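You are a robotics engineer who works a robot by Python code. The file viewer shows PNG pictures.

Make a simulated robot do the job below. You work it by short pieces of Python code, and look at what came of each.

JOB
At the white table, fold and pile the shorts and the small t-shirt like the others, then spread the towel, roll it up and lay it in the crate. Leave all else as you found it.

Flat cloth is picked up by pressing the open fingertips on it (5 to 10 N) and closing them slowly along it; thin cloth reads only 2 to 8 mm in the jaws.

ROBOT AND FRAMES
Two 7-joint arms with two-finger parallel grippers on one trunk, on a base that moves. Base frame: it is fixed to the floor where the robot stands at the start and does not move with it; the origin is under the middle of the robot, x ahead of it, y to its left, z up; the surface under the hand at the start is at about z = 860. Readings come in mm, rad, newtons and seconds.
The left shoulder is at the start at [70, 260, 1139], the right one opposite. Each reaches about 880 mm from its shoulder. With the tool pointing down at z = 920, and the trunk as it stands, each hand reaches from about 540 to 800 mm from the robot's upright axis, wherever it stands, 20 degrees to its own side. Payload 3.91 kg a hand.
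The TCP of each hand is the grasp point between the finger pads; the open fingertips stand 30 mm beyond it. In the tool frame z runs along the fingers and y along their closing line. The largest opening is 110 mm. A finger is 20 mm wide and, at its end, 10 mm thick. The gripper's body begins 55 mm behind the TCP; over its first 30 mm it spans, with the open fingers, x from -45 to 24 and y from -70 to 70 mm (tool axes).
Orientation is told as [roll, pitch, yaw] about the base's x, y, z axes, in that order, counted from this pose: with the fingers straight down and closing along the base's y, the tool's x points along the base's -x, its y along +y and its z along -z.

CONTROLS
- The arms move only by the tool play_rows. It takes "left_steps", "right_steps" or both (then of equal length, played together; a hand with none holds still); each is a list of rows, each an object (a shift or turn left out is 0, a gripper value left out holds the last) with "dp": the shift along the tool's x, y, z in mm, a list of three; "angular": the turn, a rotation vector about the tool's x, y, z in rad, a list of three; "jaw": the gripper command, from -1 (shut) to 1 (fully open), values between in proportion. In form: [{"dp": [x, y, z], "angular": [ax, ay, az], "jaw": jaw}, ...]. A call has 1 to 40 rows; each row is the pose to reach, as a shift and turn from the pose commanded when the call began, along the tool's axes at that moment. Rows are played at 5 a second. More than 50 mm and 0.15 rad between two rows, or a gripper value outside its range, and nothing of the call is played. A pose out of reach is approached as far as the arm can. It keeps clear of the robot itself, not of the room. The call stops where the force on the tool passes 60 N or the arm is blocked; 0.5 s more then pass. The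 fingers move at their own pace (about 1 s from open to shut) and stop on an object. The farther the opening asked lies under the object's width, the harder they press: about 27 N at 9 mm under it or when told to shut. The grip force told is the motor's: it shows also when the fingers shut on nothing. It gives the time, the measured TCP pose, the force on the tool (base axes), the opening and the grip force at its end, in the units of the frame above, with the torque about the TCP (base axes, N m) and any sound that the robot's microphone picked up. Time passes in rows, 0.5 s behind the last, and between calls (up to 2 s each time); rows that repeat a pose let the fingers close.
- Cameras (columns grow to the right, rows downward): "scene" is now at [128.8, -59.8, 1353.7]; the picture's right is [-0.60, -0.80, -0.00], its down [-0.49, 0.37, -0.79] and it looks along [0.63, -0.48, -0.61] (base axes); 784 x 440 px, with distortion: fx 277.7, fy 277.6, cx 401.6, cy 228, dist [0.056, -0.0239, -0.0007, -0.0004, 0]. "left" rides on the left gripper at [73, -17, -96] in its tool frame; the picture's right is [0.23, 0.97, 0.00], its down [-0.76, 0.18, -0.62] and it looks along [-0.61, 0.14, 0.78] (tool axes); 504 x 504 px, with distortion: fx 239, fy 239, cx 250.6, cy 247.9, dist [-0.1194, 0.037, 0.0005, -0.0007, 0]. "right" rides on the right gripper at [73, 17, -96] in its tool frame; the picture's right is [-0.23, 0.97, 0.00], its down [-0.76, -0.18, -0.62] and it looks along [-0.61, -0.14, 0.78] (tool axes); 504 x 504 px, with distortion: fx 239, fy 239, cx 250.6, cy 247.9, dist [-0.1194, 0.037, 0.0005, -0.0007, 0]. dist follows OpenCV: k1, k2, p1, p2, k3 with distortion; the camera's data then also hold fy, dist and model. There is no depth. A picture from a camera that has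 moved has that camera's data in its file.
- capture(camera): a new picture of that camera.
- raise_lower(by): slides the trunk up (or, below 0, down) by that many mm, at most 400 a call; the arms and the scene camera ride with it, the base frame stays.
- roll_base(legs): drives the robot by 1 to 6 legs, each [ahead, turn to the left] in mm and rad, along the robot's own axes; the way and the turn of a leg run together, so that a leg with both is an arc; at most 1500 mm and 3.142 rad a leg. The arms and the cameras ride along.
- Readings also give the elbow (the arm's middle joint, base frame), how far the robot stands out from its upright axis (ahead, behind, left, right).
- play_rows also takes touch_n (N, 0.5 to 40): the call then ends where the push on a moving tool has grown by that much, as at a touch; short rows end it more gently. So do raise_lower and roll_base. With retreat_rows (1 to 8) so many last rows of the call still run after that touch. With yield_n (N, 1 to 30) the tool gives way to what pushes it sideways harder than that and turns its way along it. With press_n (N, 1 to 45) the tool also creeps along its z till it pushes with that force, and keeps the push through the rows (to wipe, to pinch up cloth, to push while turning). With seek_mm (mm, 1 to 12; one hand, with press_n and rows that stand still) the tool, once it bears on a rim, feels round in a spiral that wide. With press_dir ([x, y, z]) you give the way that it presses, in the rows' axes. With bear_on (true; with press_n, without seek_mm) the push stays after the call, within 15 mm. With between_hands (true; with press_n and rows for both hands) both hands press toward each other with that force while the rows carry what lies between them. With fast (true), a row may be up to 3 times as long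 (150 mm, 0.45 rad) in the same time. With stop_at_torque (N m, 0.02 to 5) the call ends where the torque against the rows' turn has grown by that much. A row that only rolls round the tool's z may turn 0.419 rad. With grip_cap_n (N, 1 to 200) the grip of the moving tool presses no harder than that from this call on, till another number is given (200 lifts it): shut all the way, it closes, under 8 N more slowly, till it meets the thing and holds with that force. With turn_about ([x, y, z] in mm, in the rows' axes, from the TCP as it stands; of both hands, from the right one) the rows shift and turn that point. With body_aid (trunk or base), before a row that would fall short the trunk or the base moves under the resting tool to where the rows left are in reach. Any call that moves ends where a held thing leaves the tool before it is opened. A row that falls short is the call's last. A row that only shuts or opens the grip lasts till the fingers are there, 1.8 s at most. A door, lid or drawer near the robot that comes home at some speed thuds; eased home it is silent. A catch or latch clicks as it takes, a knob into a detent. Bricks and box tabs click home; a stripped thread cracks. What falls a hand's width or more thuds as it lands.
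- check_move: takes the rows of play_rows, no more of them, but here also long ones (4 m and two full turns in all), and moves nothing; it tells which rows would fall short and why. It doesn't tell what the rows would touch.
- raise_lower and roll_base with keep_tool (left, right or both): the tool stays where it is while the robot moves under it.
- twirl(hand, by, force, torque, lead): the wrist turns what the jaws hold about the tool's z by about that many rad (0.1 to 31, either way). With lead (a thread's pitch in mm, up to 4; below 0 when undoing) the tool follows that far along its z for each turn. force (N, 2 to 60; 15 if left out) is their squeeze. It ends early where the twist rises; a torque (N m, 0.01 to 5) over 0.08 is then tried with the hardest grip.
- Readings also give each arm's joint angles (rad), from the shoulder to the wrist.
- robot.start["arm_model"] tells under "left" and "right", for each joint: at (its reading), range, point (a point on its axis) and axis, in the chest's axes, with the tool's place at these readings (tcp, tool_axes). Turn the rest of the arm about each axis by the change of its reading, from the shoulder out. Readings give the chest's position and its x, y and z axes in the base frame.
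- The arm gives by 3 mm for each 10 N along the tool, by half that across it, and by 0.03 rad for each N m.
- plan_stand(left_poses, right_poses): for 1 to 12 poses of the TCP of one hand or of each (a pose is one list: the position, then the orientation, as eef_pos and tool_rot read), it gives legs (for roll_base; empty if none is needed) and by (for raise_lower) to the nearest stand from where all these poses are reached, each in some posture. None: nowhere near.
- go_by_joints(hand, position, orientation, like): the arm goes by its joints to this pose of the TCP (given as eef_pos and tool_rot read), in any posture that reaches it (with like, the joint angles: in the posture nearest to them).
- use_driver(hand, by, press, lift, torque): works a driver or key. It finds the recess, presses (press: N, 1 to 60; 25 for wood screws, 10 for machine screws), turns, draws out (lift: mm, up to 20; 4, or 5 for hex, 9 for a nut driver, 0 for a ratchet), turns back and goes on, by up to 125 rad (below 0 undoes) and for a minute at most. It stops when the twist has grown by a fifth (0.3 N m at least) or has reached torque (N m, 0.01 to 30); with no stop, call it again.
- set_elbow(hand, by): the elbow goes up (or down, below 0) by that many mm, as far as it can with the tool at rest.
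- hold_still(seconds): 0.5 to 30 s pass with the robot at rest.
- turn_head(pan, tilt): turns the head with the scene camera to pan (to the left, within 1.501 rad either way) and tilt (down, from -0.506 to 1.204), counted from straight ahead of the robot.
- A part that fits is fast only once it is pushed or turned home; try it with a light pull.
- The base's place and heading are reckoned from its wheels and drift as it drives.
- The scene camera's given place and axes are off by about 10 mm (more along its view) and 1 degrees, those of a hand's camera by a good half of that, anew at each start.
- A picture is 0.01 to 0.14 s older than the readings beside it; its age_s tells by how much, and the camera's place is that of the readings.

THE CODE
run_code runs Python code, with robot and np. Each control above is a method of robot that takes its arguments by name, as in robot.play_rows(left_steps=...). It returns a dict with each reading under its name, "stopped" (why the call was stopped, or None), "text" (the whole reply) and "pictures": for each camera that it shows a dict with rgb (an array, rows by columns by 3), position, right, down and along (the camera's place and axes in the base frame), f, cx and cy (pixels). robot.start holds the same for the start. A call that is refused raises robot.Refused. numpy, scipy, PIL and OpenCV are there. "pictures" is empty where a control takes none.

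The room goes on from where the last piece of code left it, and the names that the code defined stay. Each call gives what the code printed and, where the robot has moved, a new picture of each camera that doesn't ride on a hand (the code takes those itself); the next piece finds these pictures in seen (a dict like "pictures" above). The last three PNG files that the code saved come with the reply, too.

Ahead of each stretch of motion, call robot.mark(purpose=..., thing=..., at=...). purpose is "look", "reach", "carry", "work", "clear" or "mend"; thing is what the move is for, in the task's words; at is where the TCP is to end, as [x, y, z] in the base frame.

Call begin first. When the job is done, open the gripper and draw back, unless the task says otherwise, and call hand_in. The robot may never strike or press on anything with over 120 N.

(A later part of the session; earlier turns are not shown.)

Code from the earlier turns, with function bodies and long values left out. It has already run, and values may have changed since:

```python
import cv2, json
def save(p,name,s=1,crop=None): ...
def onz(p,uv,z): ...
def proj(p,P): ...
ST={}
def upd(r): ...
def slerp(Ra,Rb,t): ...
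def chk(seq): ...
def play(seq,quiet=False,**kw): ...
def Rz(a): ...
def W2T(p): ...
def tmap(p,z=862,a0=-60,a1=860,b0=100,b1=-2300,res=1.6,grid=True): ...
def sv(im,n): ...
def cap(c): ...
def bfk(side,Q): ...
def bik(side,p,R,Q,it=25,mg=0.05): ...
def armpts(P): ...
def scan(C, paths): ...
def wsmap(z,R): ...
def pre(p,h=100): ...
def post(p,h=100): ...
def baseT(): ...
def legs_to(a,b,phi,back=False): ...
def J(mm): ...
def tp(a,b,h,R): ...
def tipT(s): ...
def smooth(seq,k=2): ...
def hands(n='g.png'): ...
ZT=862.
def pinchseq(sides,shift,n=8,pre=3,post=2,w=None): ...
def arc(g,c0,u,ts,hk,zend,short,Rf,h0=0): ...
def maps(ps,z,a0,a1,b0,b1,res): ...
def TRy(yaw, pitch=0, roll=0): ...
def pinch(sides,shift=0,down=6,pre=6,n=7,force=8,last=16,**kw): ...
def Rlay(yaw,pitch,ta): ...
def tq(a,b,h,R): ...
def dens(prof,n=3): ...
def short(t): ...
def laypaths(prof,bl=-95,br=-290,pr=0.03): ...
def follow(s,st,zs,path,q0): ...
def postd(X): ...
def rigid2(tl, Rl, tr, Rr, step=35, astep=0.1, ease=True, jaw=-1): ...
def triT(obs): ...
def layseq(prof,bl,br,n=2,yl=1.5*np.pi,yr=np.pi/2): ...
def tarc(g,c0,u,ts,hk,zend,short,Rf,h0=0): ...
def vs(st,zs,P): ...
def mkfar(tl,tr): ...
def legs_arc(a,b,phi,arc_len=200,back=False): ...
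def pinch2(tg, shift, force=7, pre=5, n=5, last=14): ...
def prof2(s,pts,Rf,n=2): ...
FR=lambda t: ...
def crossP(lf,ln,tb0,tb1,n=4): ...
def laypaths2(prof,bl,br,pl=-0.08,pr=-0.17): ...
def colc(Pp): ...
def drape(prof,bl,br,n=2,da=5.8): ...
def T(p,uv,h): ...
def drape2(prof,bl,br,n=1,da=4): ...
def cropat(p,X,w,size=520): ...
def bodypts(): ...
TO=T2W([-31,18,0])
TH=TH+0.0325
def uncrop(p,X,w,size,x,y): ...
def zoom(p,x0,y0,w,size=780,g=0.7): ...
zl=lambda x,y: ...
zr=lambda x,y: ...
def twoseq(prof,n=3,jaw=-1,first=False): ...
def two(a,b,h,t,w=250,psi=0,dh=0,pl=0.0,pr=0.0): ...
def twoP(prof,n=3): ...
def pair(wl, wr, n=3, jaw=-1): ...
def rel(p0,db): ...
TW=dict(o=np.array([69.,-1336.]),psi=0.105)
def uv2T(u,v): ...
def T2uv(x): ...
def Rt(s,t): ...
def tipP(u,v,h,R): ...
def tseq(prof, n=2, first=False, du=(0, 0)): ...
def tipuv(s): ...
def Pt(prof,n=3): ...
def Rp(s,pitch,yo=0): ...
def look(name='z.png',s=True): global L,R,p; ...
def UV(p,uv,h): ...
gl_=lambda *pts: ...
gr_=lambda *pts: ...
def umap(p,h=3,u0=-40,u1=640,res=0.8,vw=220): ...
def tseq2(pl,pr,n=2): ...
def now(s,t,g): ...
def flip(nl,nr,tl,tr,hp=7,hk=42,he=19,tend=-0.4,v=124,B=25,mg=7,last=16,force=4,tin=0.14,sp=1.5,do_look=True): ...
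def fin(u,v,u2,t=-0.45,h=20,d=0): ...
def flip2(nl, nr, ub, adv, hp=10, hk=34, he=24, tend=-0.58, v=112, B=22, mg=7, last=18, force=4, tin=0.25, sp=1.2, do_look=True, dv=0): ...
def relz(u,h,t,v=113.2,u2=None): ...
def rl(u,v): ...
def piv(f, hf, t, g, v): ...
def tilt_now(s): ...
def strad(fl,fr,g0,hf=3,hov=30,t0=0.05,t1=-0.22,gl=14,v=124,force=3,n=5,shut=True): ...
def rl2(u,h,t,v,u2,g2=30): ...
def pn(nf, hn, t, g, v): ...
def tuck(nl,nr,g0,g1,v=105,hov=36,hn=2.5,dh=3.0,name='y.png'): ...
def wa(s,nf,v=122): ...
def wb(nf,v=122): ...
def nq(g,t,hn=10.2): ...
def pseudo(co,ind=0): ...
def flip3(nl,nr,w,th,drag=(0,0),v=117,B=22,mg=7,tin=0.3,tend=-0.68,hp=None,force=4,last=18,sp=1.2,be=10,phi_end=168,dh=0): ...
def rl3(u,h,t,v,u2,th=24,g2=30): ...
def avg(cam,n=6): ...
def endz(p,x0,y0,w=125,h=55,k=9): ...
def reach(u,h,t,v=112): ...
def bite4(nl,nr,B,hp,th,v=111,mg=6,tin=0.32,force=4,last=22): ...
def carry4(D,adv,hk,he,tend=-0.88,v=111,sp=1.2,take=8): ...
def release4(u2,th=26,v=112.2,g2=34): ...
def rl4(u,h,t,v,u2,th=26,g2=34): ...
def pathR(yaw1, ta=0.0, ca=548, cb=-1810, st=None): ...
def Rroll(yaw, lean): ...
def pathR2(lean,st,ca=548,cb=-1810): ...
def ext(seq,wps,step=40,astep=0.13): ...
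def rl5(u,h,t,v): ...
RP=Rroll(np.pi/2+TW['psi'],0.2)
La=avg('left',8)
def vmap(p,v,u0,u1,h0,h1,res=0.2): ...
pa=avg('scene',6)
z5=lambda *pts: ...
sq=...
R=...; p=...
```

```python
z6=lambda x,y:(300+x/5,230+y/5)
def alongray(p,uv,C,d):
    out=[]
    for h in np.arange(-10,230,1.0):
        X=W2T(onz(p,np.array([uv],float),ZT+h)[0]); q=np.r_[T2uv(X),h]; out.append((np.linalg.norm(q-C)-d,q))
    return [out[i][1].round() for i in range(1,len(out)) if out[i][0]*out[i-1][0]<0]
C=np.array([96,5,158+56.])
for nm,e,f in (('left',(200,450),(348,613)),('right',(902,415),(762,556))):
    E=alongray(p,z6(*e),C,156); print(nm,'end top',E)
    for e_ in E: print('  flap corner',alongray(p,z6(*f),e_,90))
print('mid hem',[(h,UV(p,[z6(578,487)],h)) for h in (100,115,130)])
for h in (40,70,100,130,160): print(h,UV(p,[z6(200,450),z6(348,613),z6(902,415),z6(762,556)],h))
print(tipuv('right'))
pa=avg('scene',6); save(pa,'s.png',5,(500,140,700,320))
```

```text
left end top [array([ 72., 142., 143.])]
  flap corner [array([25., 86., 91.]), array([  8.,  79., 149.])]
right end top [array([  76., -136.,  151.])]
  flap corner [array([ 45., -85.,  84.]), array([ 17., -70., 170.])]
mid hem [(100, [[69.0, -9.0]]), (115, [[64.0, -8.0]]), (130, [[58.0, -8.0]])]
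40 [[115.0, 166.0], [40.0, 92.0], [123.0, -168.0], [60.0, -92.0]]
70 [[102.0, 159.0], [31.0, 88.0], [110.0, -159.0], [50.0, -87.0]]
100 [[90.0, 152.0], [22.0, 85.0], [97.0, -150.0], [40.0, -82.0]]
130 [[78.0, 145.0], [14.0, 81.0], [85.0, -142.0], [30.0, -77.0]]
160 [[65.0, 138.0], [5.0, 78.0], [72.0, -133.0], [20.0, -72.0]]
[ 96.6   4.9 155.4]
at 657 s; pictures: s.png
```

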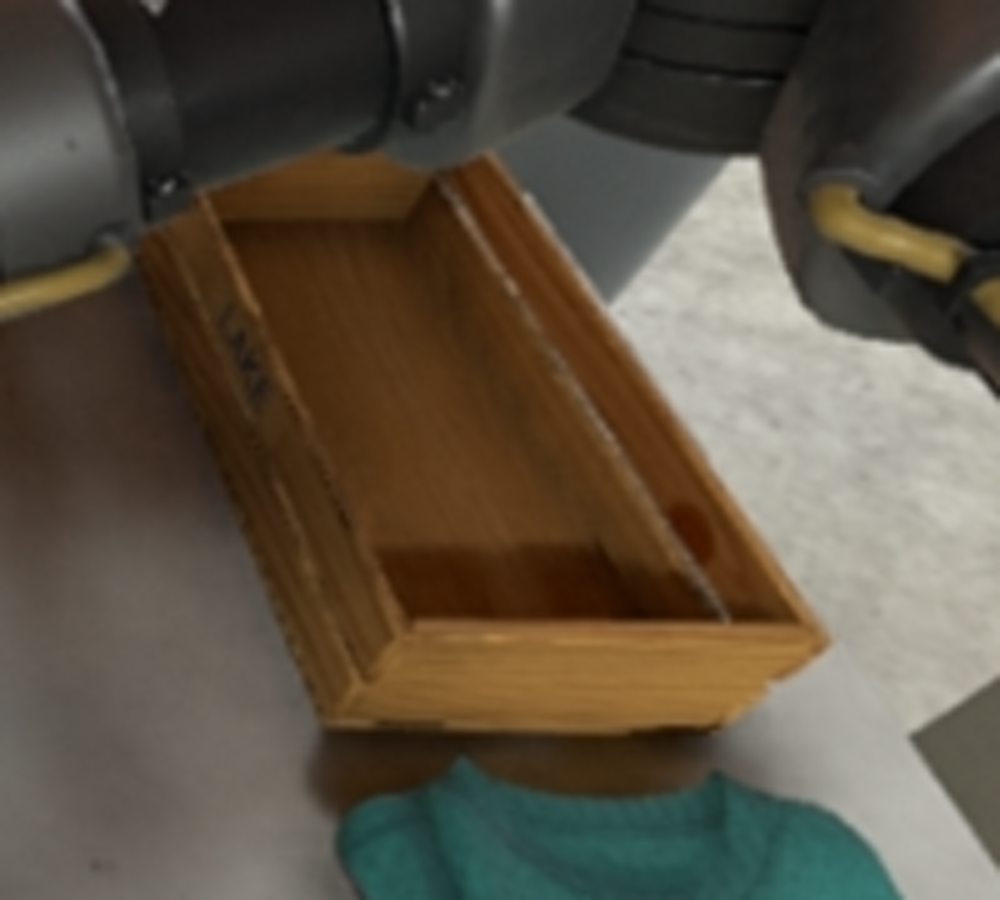

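```python
RC=Rroll(0,0.2)
robot.mark(purpose='carry',thing='rolled towel, to the crate',at=list(tp(543,-1795,16,RC)))
r=upd(robot.roll_base(legs=[[102.,0.]])); print(r['stopped'],baseT(),tipT('right'),ST['right_finger_gap'])
t0=tipT('right'); y0=np.pi/2+TW['psi']; q=[]
N=22
for k in range(1,N+1):
    x=k/N; e=x*x*(3-2*x); e=0.75*e+0.25*x
    Rk=Rroll(y0*(1-e),0.2); hh=t0[2]+(228-t0[2])*np.sin(min(1,x/0.45)*np.pi/2)
    q.append((tp(t0[0]+(543-t0[0])*e,t0[1]+(-1850-t0[1])*e,hh,Rk),Rk,None))
sq={'right':q}
if not r['stopped'] and 'every row' in chk(sq)['text']:
    r=play(sq); L,R=hands('g.png'); p=cap('scene'); save(p,'s.png',4,(470,110,730,340))
```

```text
None [  -96.76 -1297.26     0.02] [  298.34 -1292.13   156.33] 34.5
check(22 rows): every row is in reach
left [916.5, -1245.8, 1040.7] [0.0, 0.002, -0.789] F [-0.2, -0.2, -0.2] gap 59.4 gf 0.0 elb [754.0, -1111.0, 1406.0] q [1.82, 0.867, -2.197, 2.388, -1.152, -0.194, 1.463]
right [1714.5, -1717.2, 1120.8] [-0.002, -0.197, 0.731] F [0.5, -0.8, -1.0] gap 29.7 gf 4.0 elb [1478.0, -1885.0, 1403.0] q [1.789, 0.857, -2.005, 0.96, -1.23, 0.241, 1.728]
t 664.2 base [872.9, -1725.4, 0.749] out [660.0, 280.0, 610.0, 620.0] chest [873.9, -1725.7, 1357.8]
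>> right joints allow a turn about the tool's z of: [1.396, -4.887]
at 666 s; pictures: scene, g.png, s.png
```

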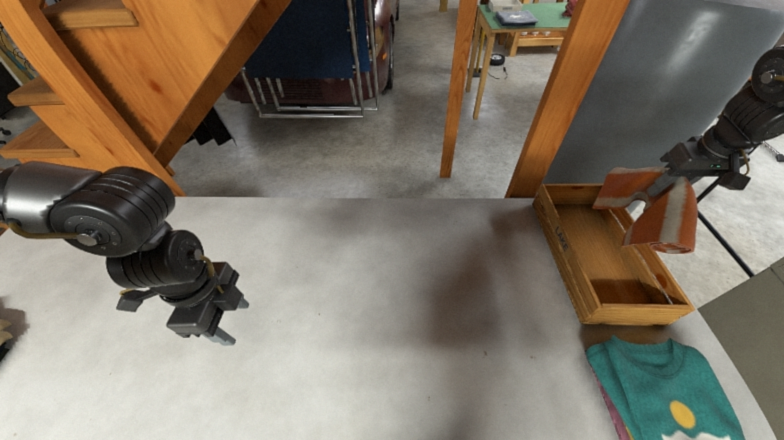

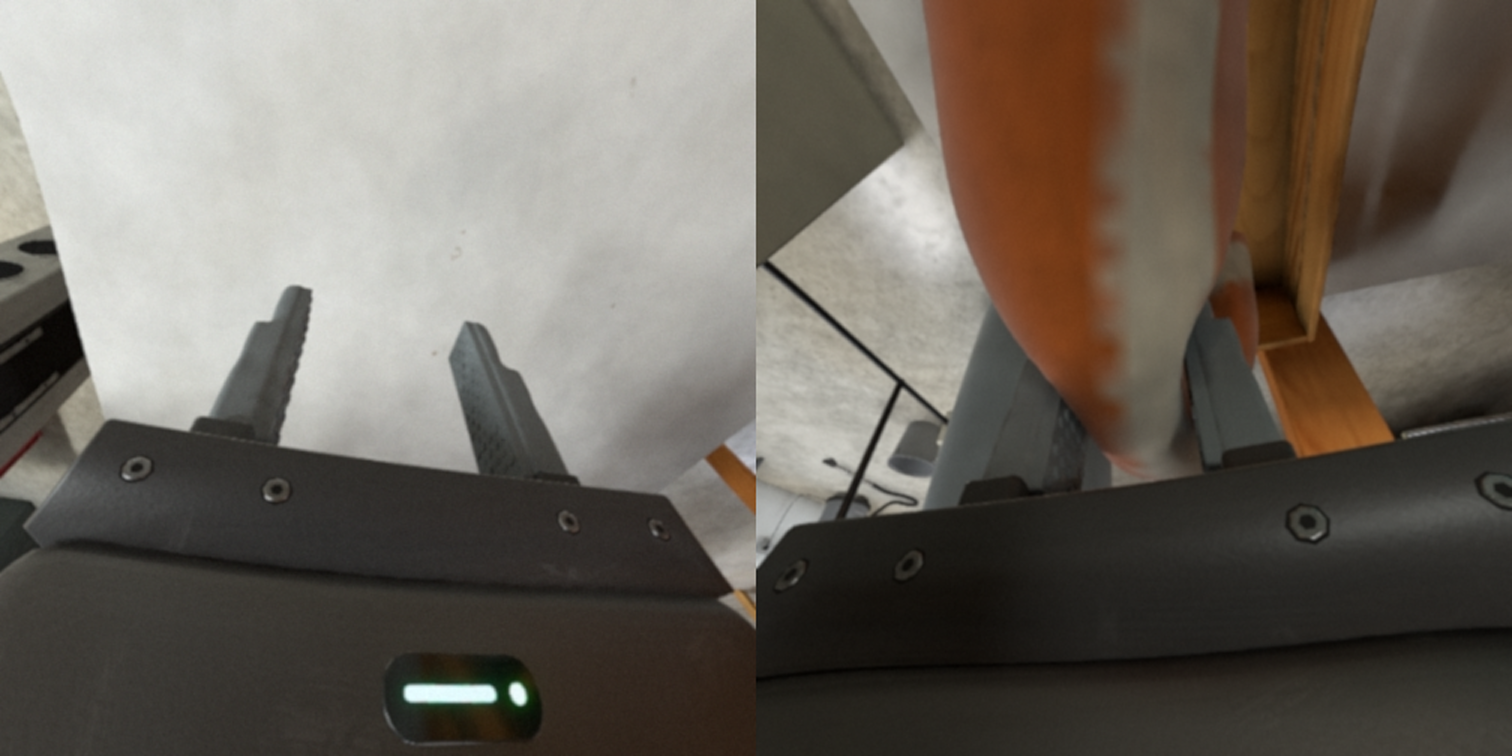

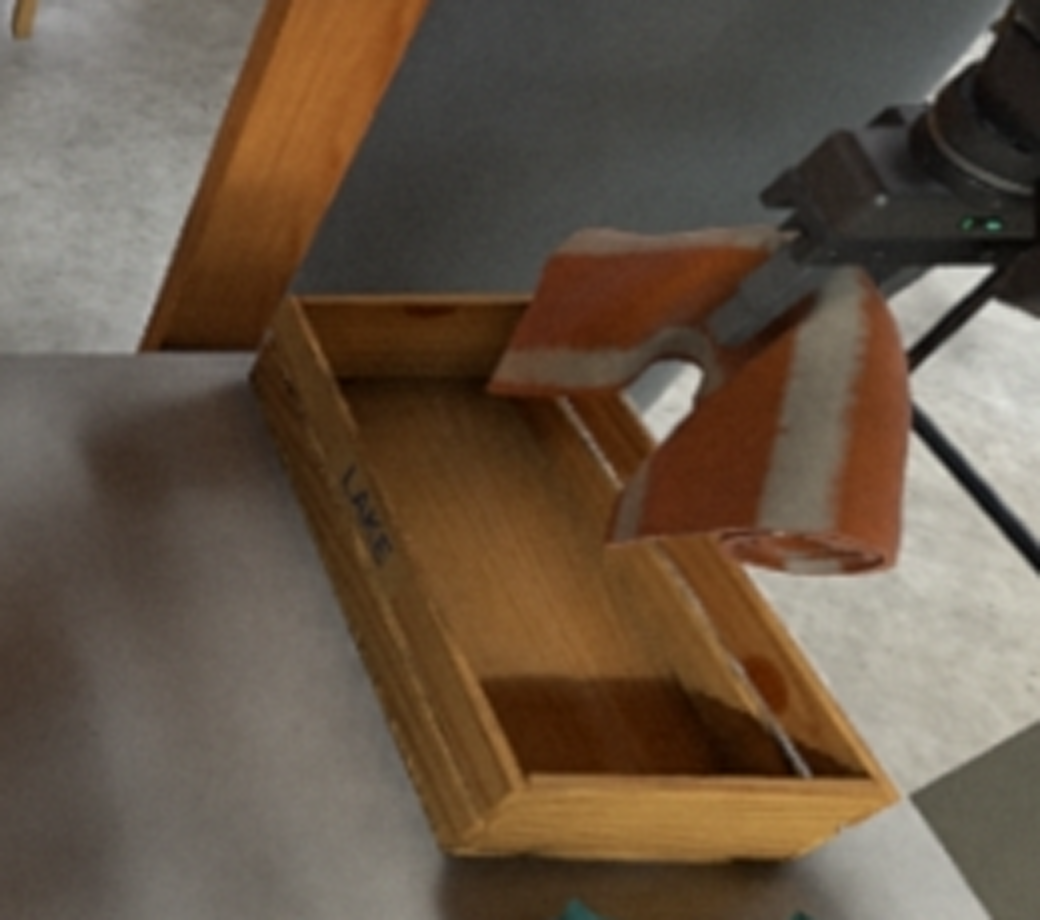

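```python
z4=lambda *pts:[(470+x/4,110+y/4) for x,y in pts]
print('rim',T(p,z4((520,785),(897,797),(292,297),(529,775),(870,778)),85).tolist())
print('foot',T(p,z4((447,853),(795,860),(249,380)),0).tolist())
print('floor far edge',T(p,z4((345,380),(480,380)),10).tolist())
g_=lambda *pts:[((x-756)/1.5,y/1.5) for x,y in pts]
print('hand: far-left corner',triT([(p,z4((294,297))[0]),(R,g_((1311,340))[0])]))
print('hand: rim',T(R,g_((1311,340),(1262,348),(1322,150),(1335,5)),85).tolist(),'foot',T(R,g_((1372,5),(1325,290)),0).tolist())
for h in (100,130,160,190): print(h,T(p,z4((810,552),(607,545),(488,392),(575,235),(895,560)),h).tolist())
print(tipT('right'))
Ra=avg('right',4); sv(zoom(Ra,270,0,234,900),'y.png')
```

```text
rim [[340.0, -1714.0], [340.0, -1910.0], [748.0, -1709.0], [347.0, -1721.0], [351.0, -1902.0]]
foot [[336.0, -1712.0], [339.0, -1914.0], [741.0, -1703.0]]
floor far edge [[732.0, -1774.0], [733.0, -1882.0]]
hand: far-left corner (array([  735., -1703.,    96.]), array([0.2, 0.2]))
hand: rim [[747.0, -1697.0], [746.0, -1749.0], [559.0, -1714.0], [487.0, -1719.0]] foot [[504.0, -1655.0], [760.0, -1647.0]]
100 [[494.0, -1941.0], [497.0, -1823.0], [630.0, -1804.0], [807.0, -1938.0], [489.0, -1988.0]]
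130 [[471.0, -1908.0], [474.0, -1795.0], [600.0, -1777.0], [768.0, -1905.0], [467.0, -1952.0]]
160 [[449.0, -1874.0], [451.0, -1768.0], [571.0, -1751.0], [729.0, -1872.0], [444.0, -1916.0]]
190 [[426.0, -1841.0], [428.0, -1741.0], [541.0, -1725.0], [690.0, -1839.0], [422.0, -1881.0]]
[  544.03 -1850.25   227.42]
at 666 s; pictures: y.png
```

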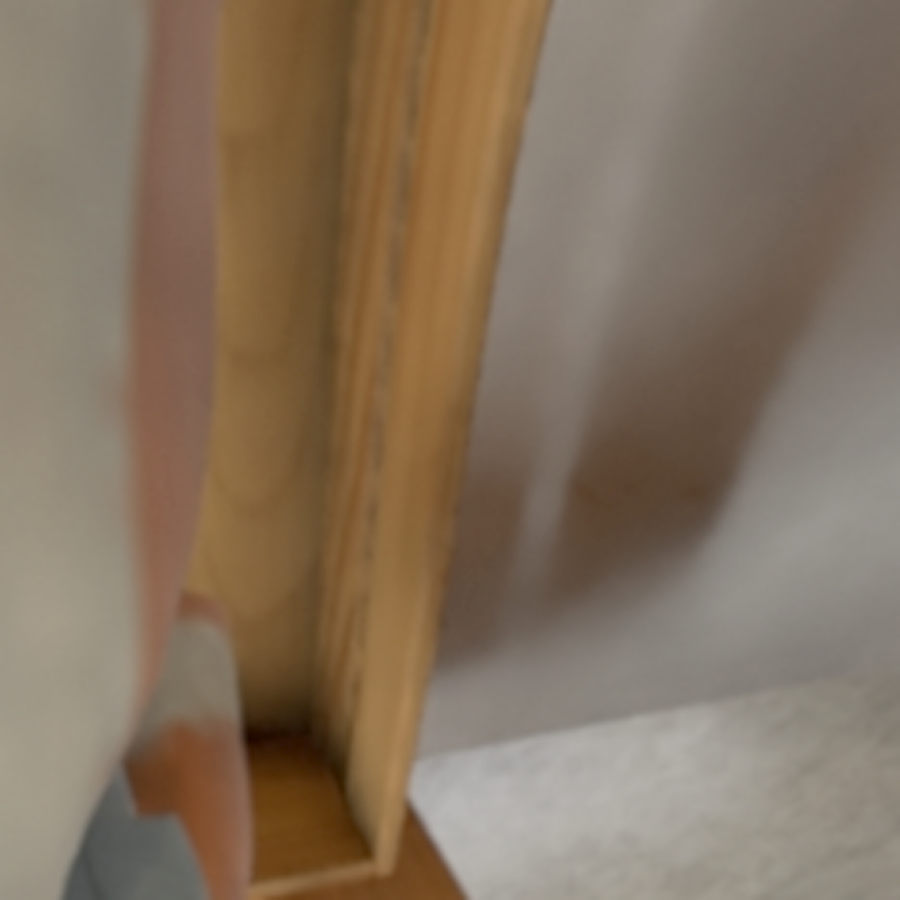

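```python
W=[(543,-1850,227),(542,-1847,196),(541,-1846,162),(540,-1846,132),(540,-1836,108),(540,-1816,84),(540,-1801,60)]
sq={'right':[(tp(a,b,h,RC),RC,None) for a,b,h in dens(W,2)[1:]]}
if 'every row' in chk(sq)['text']:
    robot.mark(purpose='carry',thing='rolled towel, into the crate',at=list(tp(540,-1797,16,RC)))
    r=play(sq); L,R=hands('g.png'); p=cap('scene'); save(p,'s.png',5,(510,150,720,340))
```

```text
check(12 rows): every row is in reach
left [916.7, -1245.4, 1040.5] [0.0, 0.002, -0.789] F [-0.2, -0.2, -0.3] gap 59.4 gf 0.1 elb [754.0, -1111.0, 1406.0] q [1.82, 0.867, -2.197, 2.388, -1.152, -0.195, 1.463]
right [1678.6, -1681.8, 952.7] [0.005, -0.203, 0.726] F [0.4, -0.9, -0.7] gap 29.5 gf 4.4 elb [1478.0, -1864.0, 1309.0] q [1.436, 0.803, -1.946, 0.997, -0.92, 0.115, 1.869]
t 668.8 base [872.9, -1725.4, 0.749] out [650.0, 280.0, 610.0, 590.0] chest [874.1, -1725.2, 1358.2]
>> right joints allow a turn about the tool's z of: [1.396, -5.236]
at 670 s; pictures: scene, g.png, s.png
```

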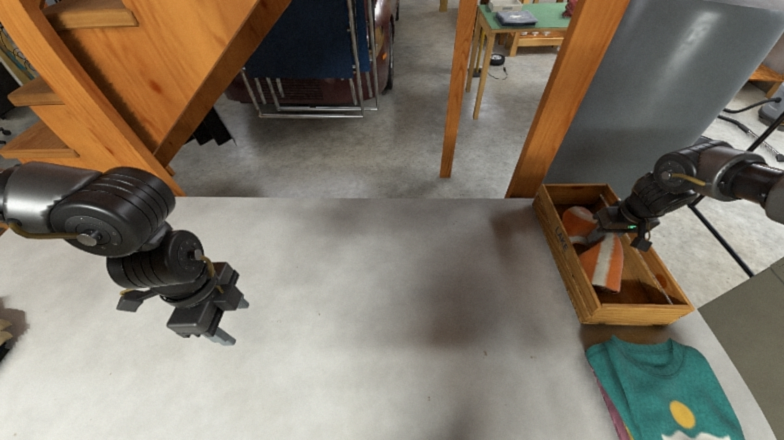

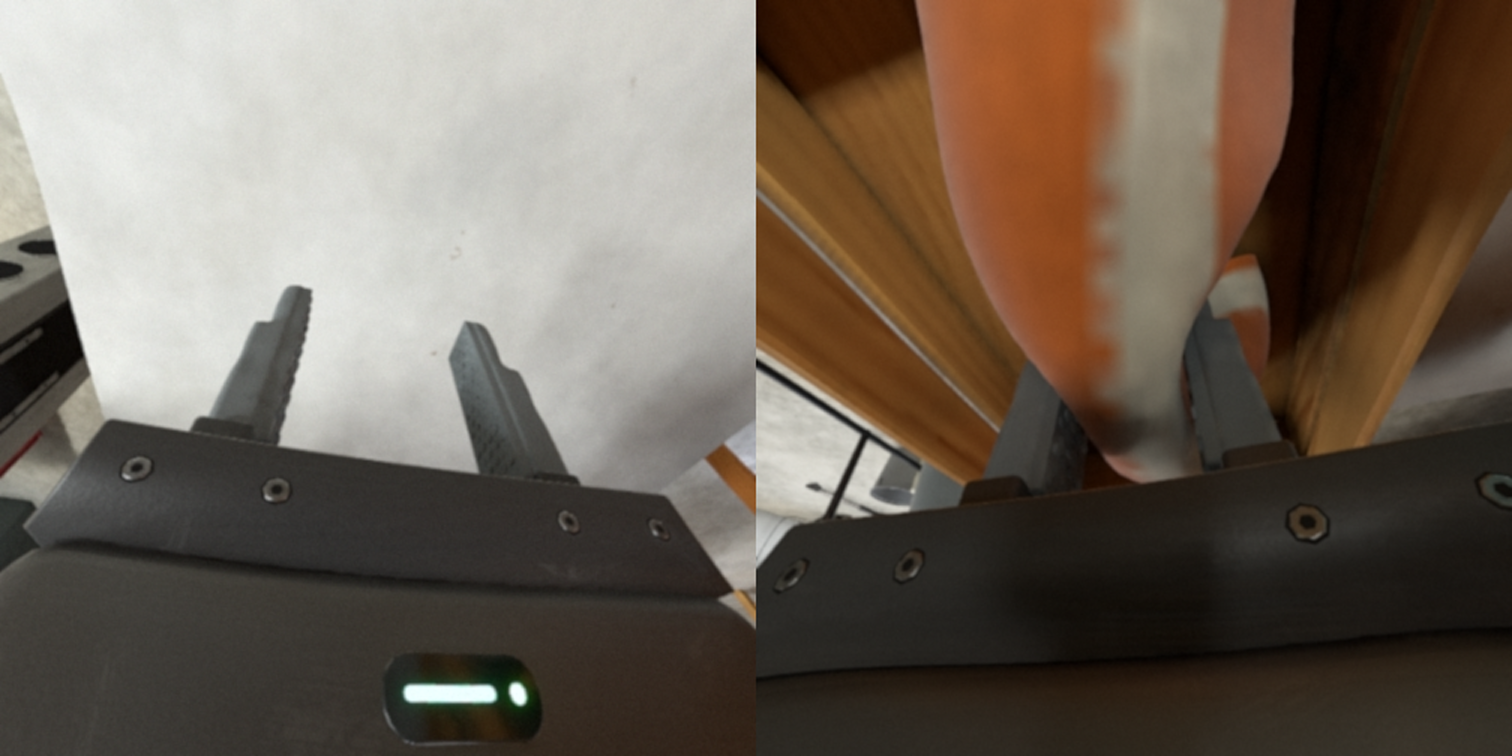

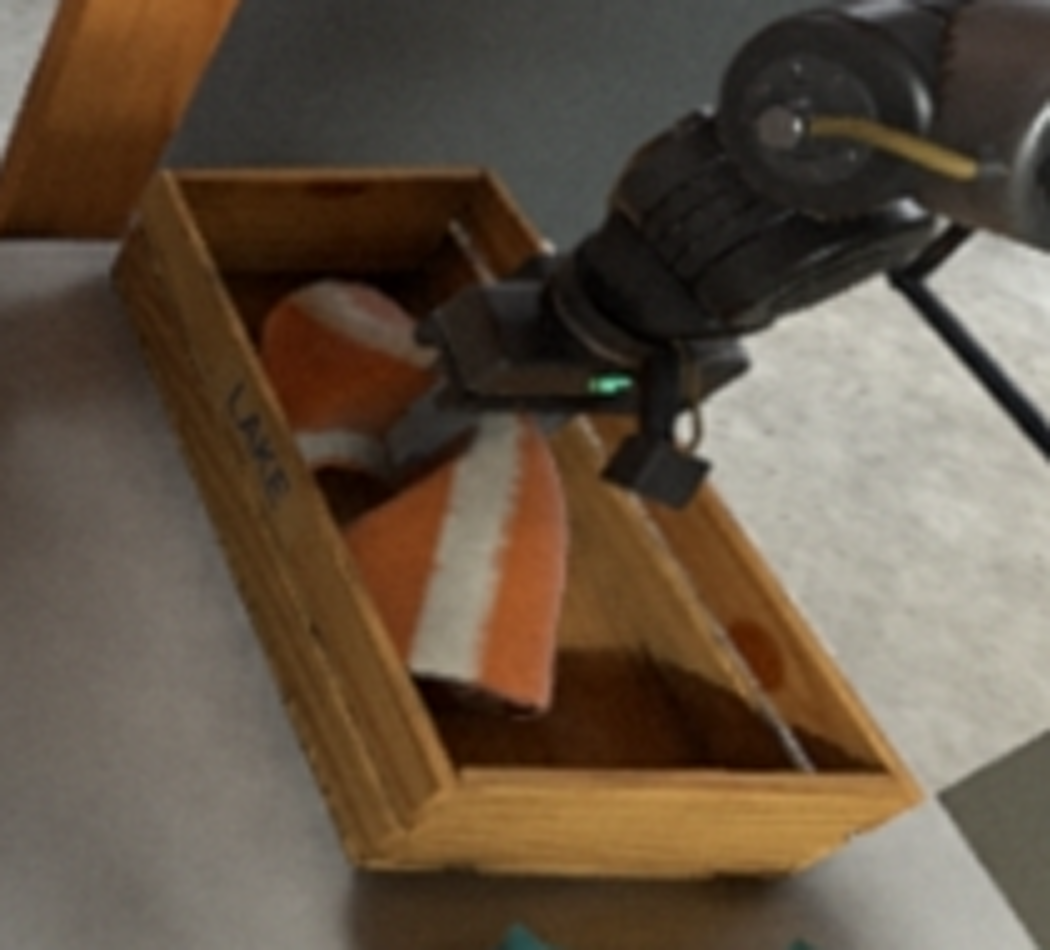

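```python
W=[(540,-1801,60),(540,-1797,44),(540,-1796,30),(540,-1796,17)]
sq={'right':[(tp(a,b,h,RC),RC,None) for a,b,h in dens(W,2)[1:]]}
if 'every row' in chk(sq)['text']:
    r=play(sq,touch_n=4); print(tipT('right')); L,R=hands('g.png'); p=cap('scene'); save(p,'s.png',5,(510,150,720,340))
```

```text
check(6 rows): every row is in reach
left [916.3, -1245.5, 1040.5] [0.0, 0.002, -0.789] F [-0.2, 0.0, -0.2] gap 59.4 gf 0.1 elb [754.0, -1110.0, 1406.0] q [1.819, 0.867, -2.197, 2.388, -1.152, -0.197, 1.463]
right [1675.5, -1679.9, 911.9] [-0.002, -0.203, 0.723] F [0.5, -0.5, 1.8] gap 29.7 gf 4.3 elb [1474.0, -1848.0, 1285.0] q [1.361, 0.75, -1.986, 0.918, -0.829, 0.138, 1.885]
t 672.0 base [872.9, -1725.4, 0.749] out [650.0, 280.0, 610.0, 570.0] chest [873.6, -1725.3, 1358.5]
>> right joints allow a turn about the tool's z of: [5.934, -5.236]
[  539.86 -1796.51    18.5 ]
at 672 s; pictures: scene, g.png, s.png
```

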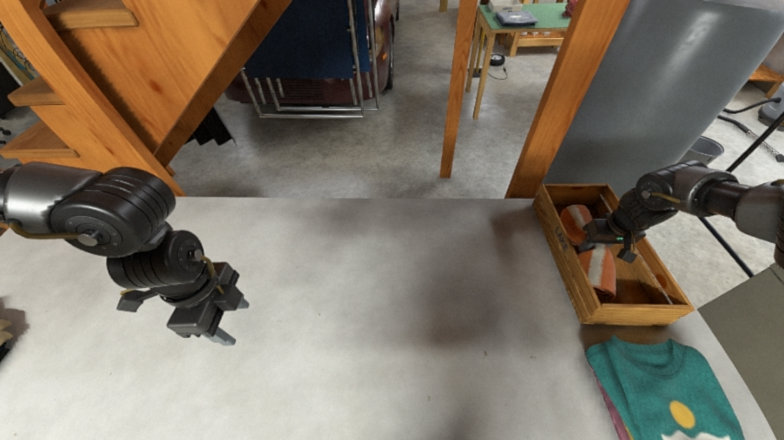

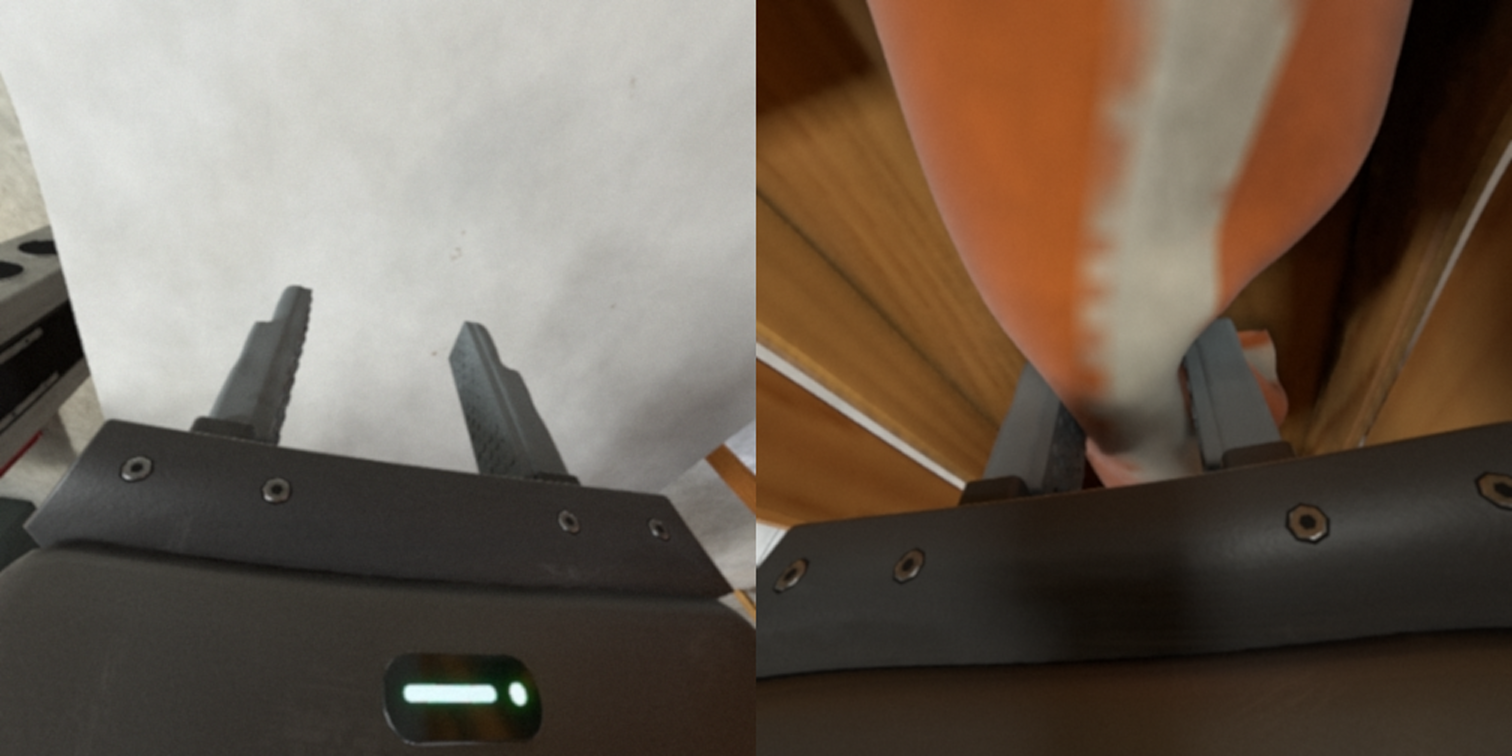

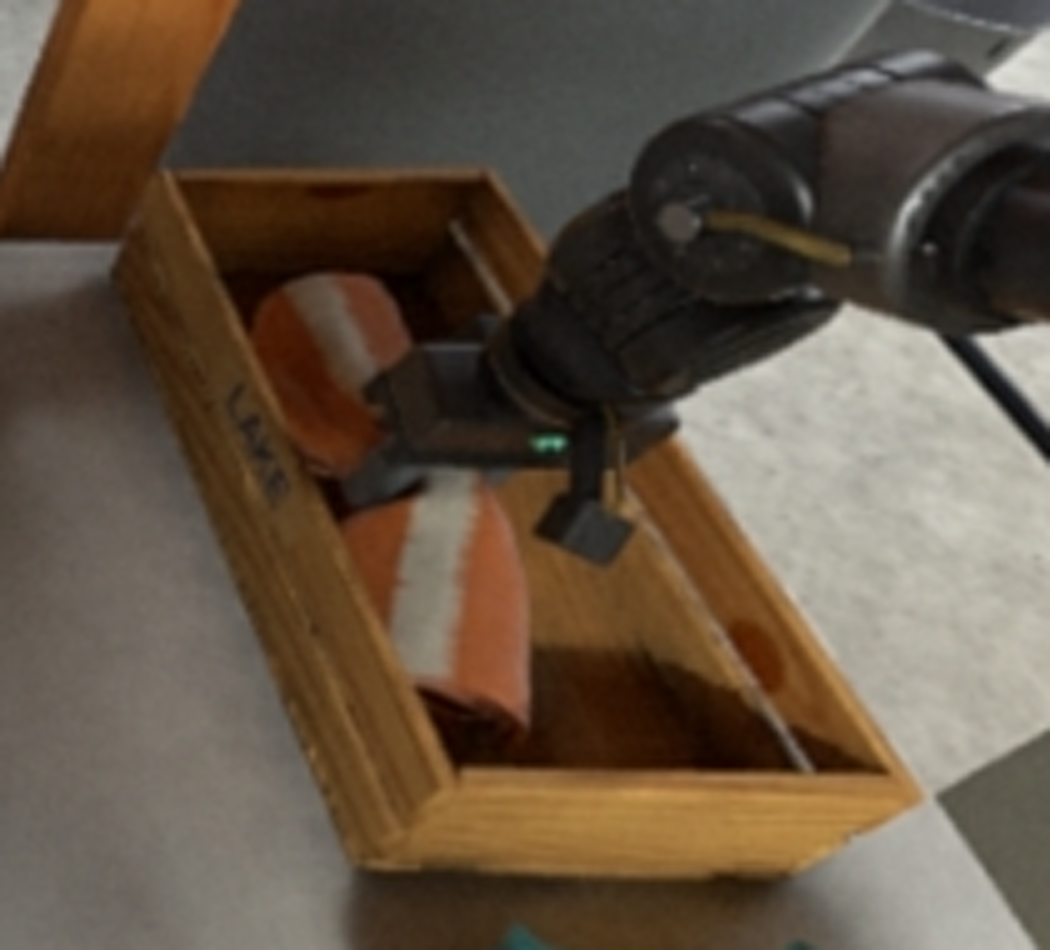

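```python
z7=lambda *pts:[(510+x/5,150+y/5) for x,y in pts]
for h in (35,50,65): print(h,T(p,z7((435,682),(527,722),(315,274),(375,280)),h).tolist())
print('left wall: floor line',T(R,g_((1350,290),(1308,440)),10).tolist(),'slit',T(R,g_((1510,145),(1365,440)),48).tolist())
print('right wall: floor line',T(R,g_((760,190),(1000,440)),10).tolist(),'slit',T(R,g_((760,350),(960,482)),48).tolist())
print('roll sides',T(R,g_((868,0),(950,230),(1413,0),(1370,150)),40).tolist())
```

```text
35 [[418.0, -1764.0], [397.0, -1799.0], [709.0, -1809.0], [704.0, -1843.0]]
50 [[410.0, -1754.0], [389.0, -1787.0], [694.0, -1797.0], [689.0, -1831.0]]
65 [[401.0, -1743.0], [381.0, -1776.0], [678.0, -1785.0], [674.0, -1818.0]]
left wall: floor line [[561.0, -1703.0], [696.0, -1703.0]] slit [[492.0, -1701.0], [627.0, -1697.0]]
right wall: floor line [[465.0, -1897.0], [628.0, -1903.0]] slit [[497.0, -1908.0], [604.0, -1906.0]]
roll sides [[443.0, -1818.0], [483.0, -1829.0], [466.0, -1725.0], [490.0, -1726.0]]
at 672 s; pictures: none, as the robot has not moved
```

```python
W=[(540,-1796,19,50),(540,-1796,20,72),(540,-1796,23,88),(538,-1797,38,92),(534,-1798,62,92),(528,-1799,95,92),(518,-1800,130,92),(505,-1800,165,92),(495,-1800,190,92)]
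sq={'right':[(tp(a,b,h,RC),RC,J(g)) for a,b,h,g in W]}
if 'every row' in chk(sq)['text']:
    robot.mark(purpose='clear',thing='rolled towel',at=list(sq['right'][-1][0]))
    r=play(sq); R=avg('right',4); sv(zoom(R,0,0,504,1008,0.75),'g.png'); p=avg('scene',5); save(p,'s.png',5,(510,150,720,340))
```

```text
check(9 rows): every row is in reach
left [916.6, -1245.5, 1040.5] [0.0, 0.002, -0.789] F [-0.2, -0.1, -0.1] gap 59.4 gf 0.0 elb [754.0, -1110.0, 1406.0] q [1.819, 0.867, -2.197, 2.388, -1.152, -0.197, 1.463]
right [1645.3, -1712.3, 1082.8] [-0.004, -0.197, 0.731] F [0.0, -0.7, -0.2] gap 92.4 gf 0.0 elb [1474.0, -1937.0, 1386.0] q [1.738, 1.004, -1.925, 1.398, -1.196, 0.042, 1.993]
t 674.4 base [872.9, -1725.4, 0.749] out [610.0, 280.0, 610.0, 640.0] chest [874.0, -1725.2, 1358.6]
>> right joints allow a turn about the tool's z of: [1.047, -5.061]
at 674 s; pictures: scene, g.png, s.png
```

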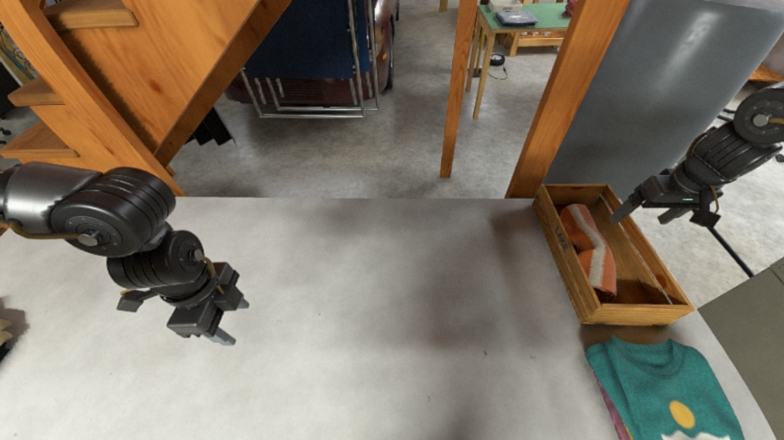

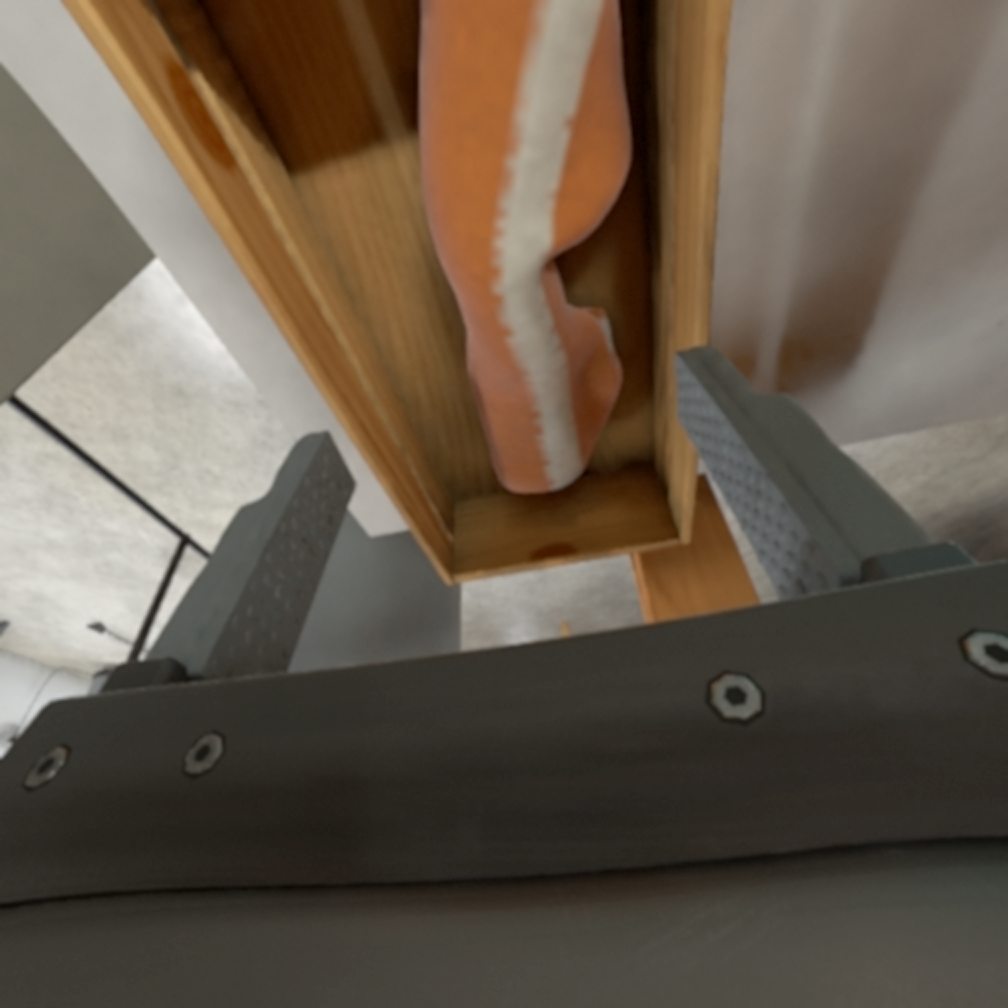

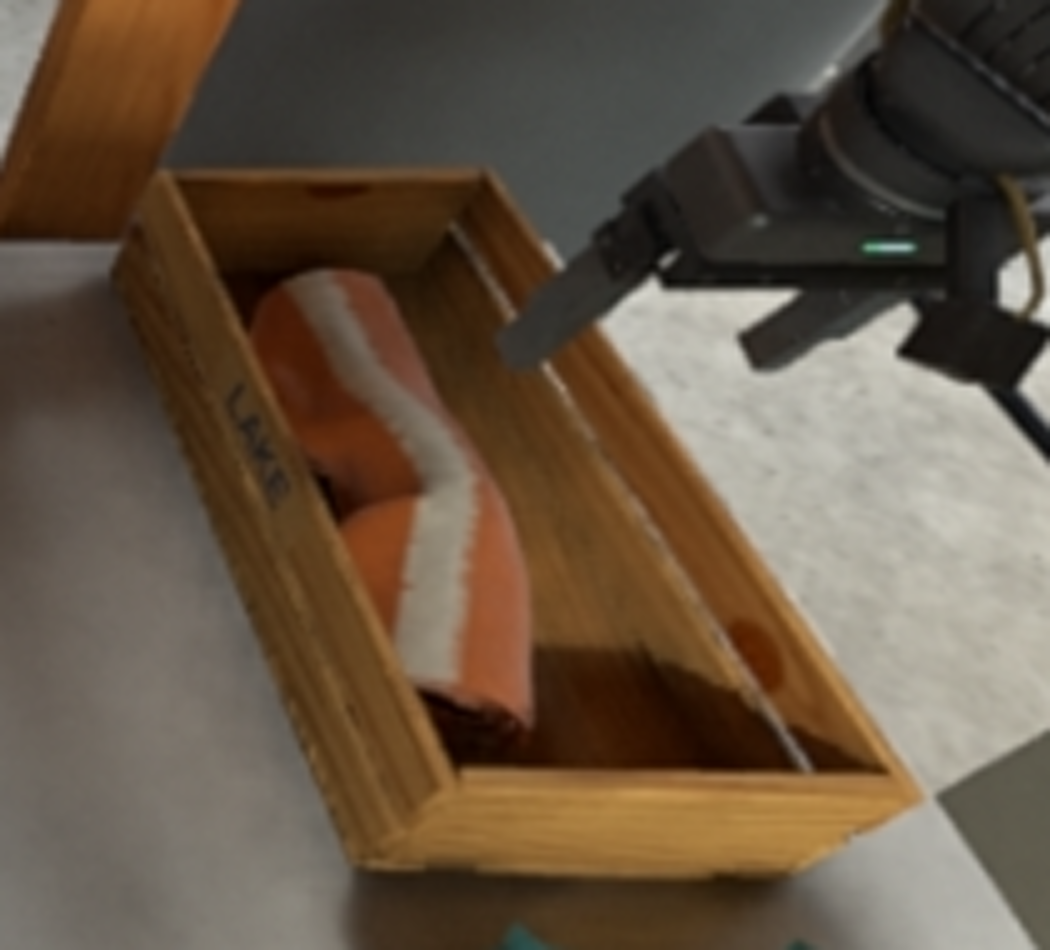

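```python
def cmap(p,h):
    im=tmap(p,ZT+h,320,780,-1660,-1950,0.5,False); im=(255*(im/255.)**0.7).astype('uint8').copy()
    for a in range(350,780,50):
        cv2.putText(im,'%d'%a,(2,int((780-a)/0.5)+4),0,0.45,(255,255,0),1)
        for b in range(-1700,-1950,-50): cv2.drawMarker(im,(int((-1660-b)/0.5),int((780-a)/0.5)),(0,255,255),cv2.MARKER_CROSS,7,1)
    return im
sv(np.hstack([cmap(R,38),cmap(p,50)]),'m.png')
print(triT([(R,(525/2,262/2)),(p,z7((447,470))[0])]),triT([(R,(562/2,487/2)),(p,z7((315,276))[0])]))
im=cv2.resize(p['rgb'][270:310,580:630],None,fx=16,fy=16,interpolation=cv2.INTER_CUBIC); sv((255*(im/255.)**0.45).astype('uint8'),'y.png')
```

```text
(array([  504., -1781.,    89.]), array([6.3, 6.3])) (array([  684., -1789.,    60.]), array([0.9, 0.9]))
at 674 s; pictures: m.png, y.png
```

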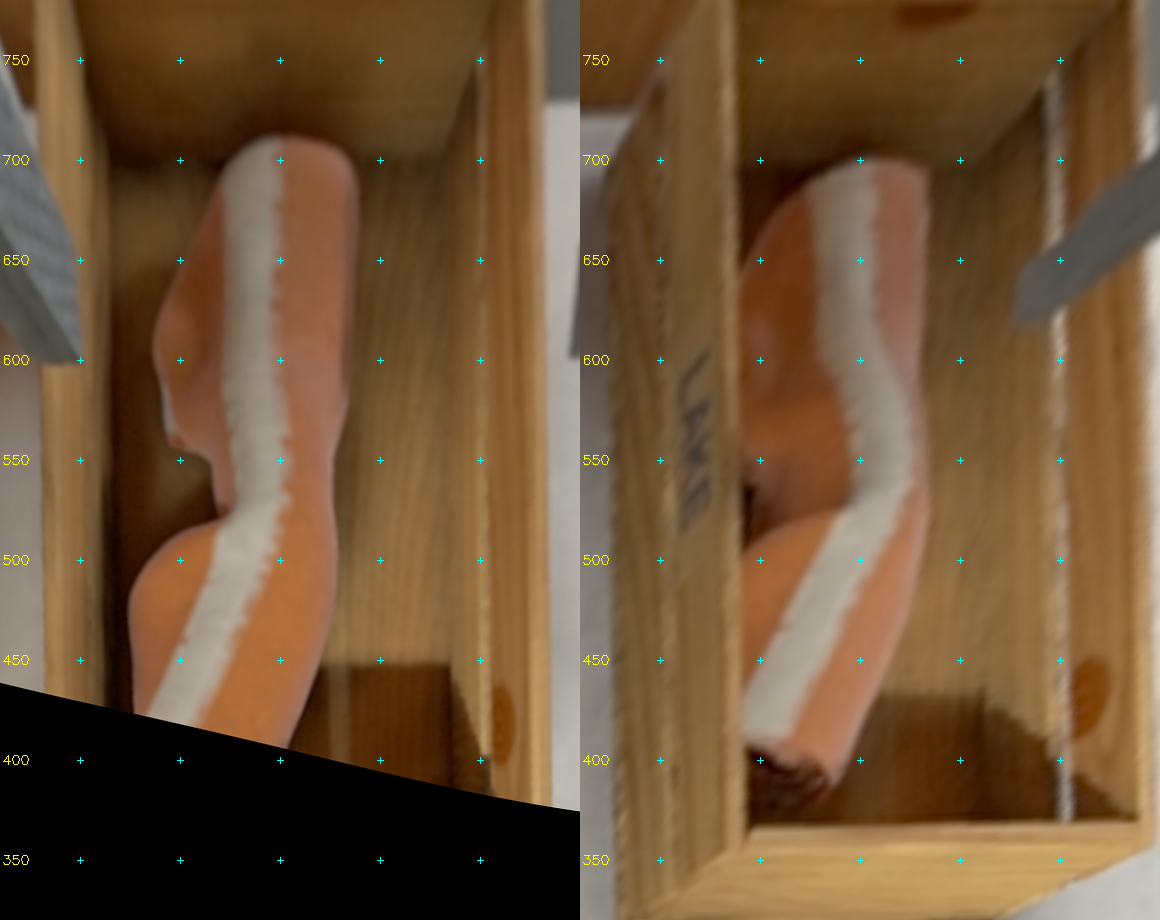

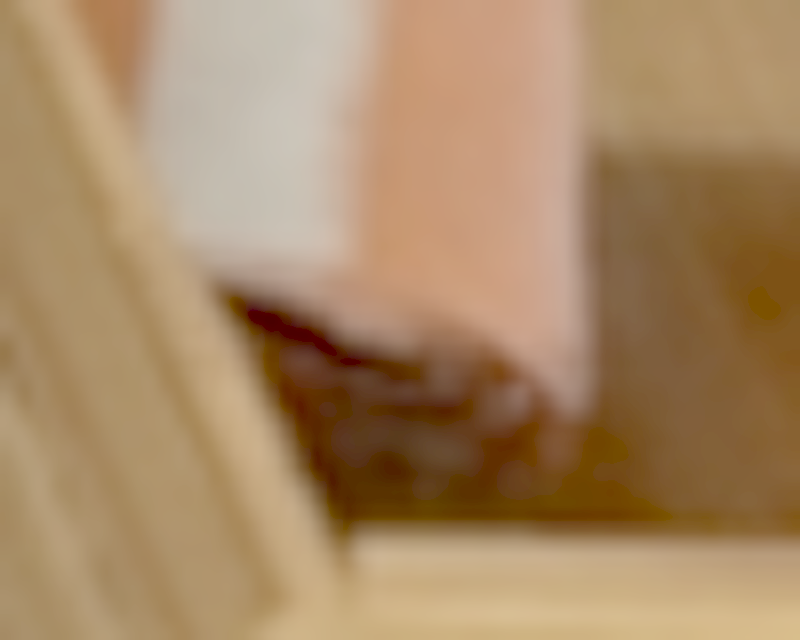

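```python
print(triT([(R,(454/2,584/2)),(p,z7((487,170))[0])]),triT([(R,(690/2,541/2)),(p,z7((166,171))[0])]))
print('floor corners',triT([(R,(455/2,502/2)),(p,z7((412,274))[0])]))
print('knot',triT([(R,(555/2,551/2)),(p,z7((337,190))[0])]),triT([(R,(203/2,115/2)),(p,z7((756,655))[0])]))
print('notch',triT([(R,(548/2,262/2)),(p,z7((420,493))[0])]))
for lean in (0.2,0.3):
    Rn=Rroll(0,lean)
    W=[(520,-1825,150),(570,-1852,100),(578,-1857,60),(580,-1857,34),(590,-1800,26)]
    print(lean); chk({'right':[(tp(a,b,h,Rn),Rn,-1) for a,b,h in W]})
```

```text
(array([  736., -1891.,    98.]), array([0.3, 0.3])) (array([  733., -1700.,    98.]), array([1.3, 1.3]))
floor corners (array([  737., -1891.,     9.]), array([0.4, 0.4]))
knot (array([  728., -1804.,    88.]), array([0.6, 0.6])) (array([  416., -1891.,    74.]), array([0.8, 0.8]))
notch (array([  507., -1773.,    75.]), array([0.2, 0.2]))
0.2
check(5 rows): every row is in reach
0.3
check(5 rows): every row is in reach
at 674 s; pictures: scene
```

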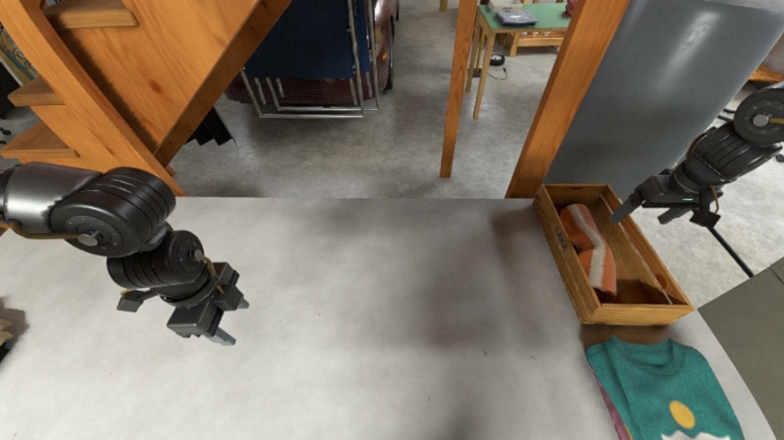

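```python
Rn=Rroll(0,0.24)
W=[(495,-1800,190,92),(520,-1824,168,50),(552,-1846,132,10),(572,-1855,96,0),(578,-1856,62,0),(580,-1856,35,0)]
D=dens(W,2)[1:]
sq=smooth({'right':[(tp(a,b,h,slerp(RC,Rn,min(1,(i+1)/5))),slerp(RC,Rn,min(1,(i+1)/5)),J(g)) for i,(a,b,h,g) in enumerate(D)]},1)
W2=[(580,-1856,35),(582,-1836,34),(585,-1816,30),(588,-1798,26)]
s2={'right':[(tp(a,b,h,Rn),Rn,-1) for a,b,h in dens(W2,2)[1:]]}
if 'every row' in chk({'right':sq['right']+s2['right']})['text']:
    robot.mark(purpose='mend',thing='rolled towel, lay it straight in the crate',at=list(s2['right'][-1][0]))
    r=play(sq,quiet=True); print(r['stopped'],ST['right_ft_force'],tipT('right'))
    if not r['stopped'] and np.linalg.norm(ST['right_ft_force'])<3:
        r=play(s2,touch_n=4); print(tipT('right'))
    R=avg('right',3); sv(zoom(R,0,0,504,1008,0.75),'g.png'); p=avg('scene',4); save(p,'s.png',5,(510,150,720,340))
```

```text
check(16 rows): every row is in reach
stopped in row 10 (right hand): the force on the tool passed its limit at 79 N (the readings are from after the stop); the commanded pose is now the measured one [-0.8, -0.1, 8.4] [  581.5  -1863.22    85.35]
at 678 s; hardest force stop 79 N; pictures: scene, g.png, s.png
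```

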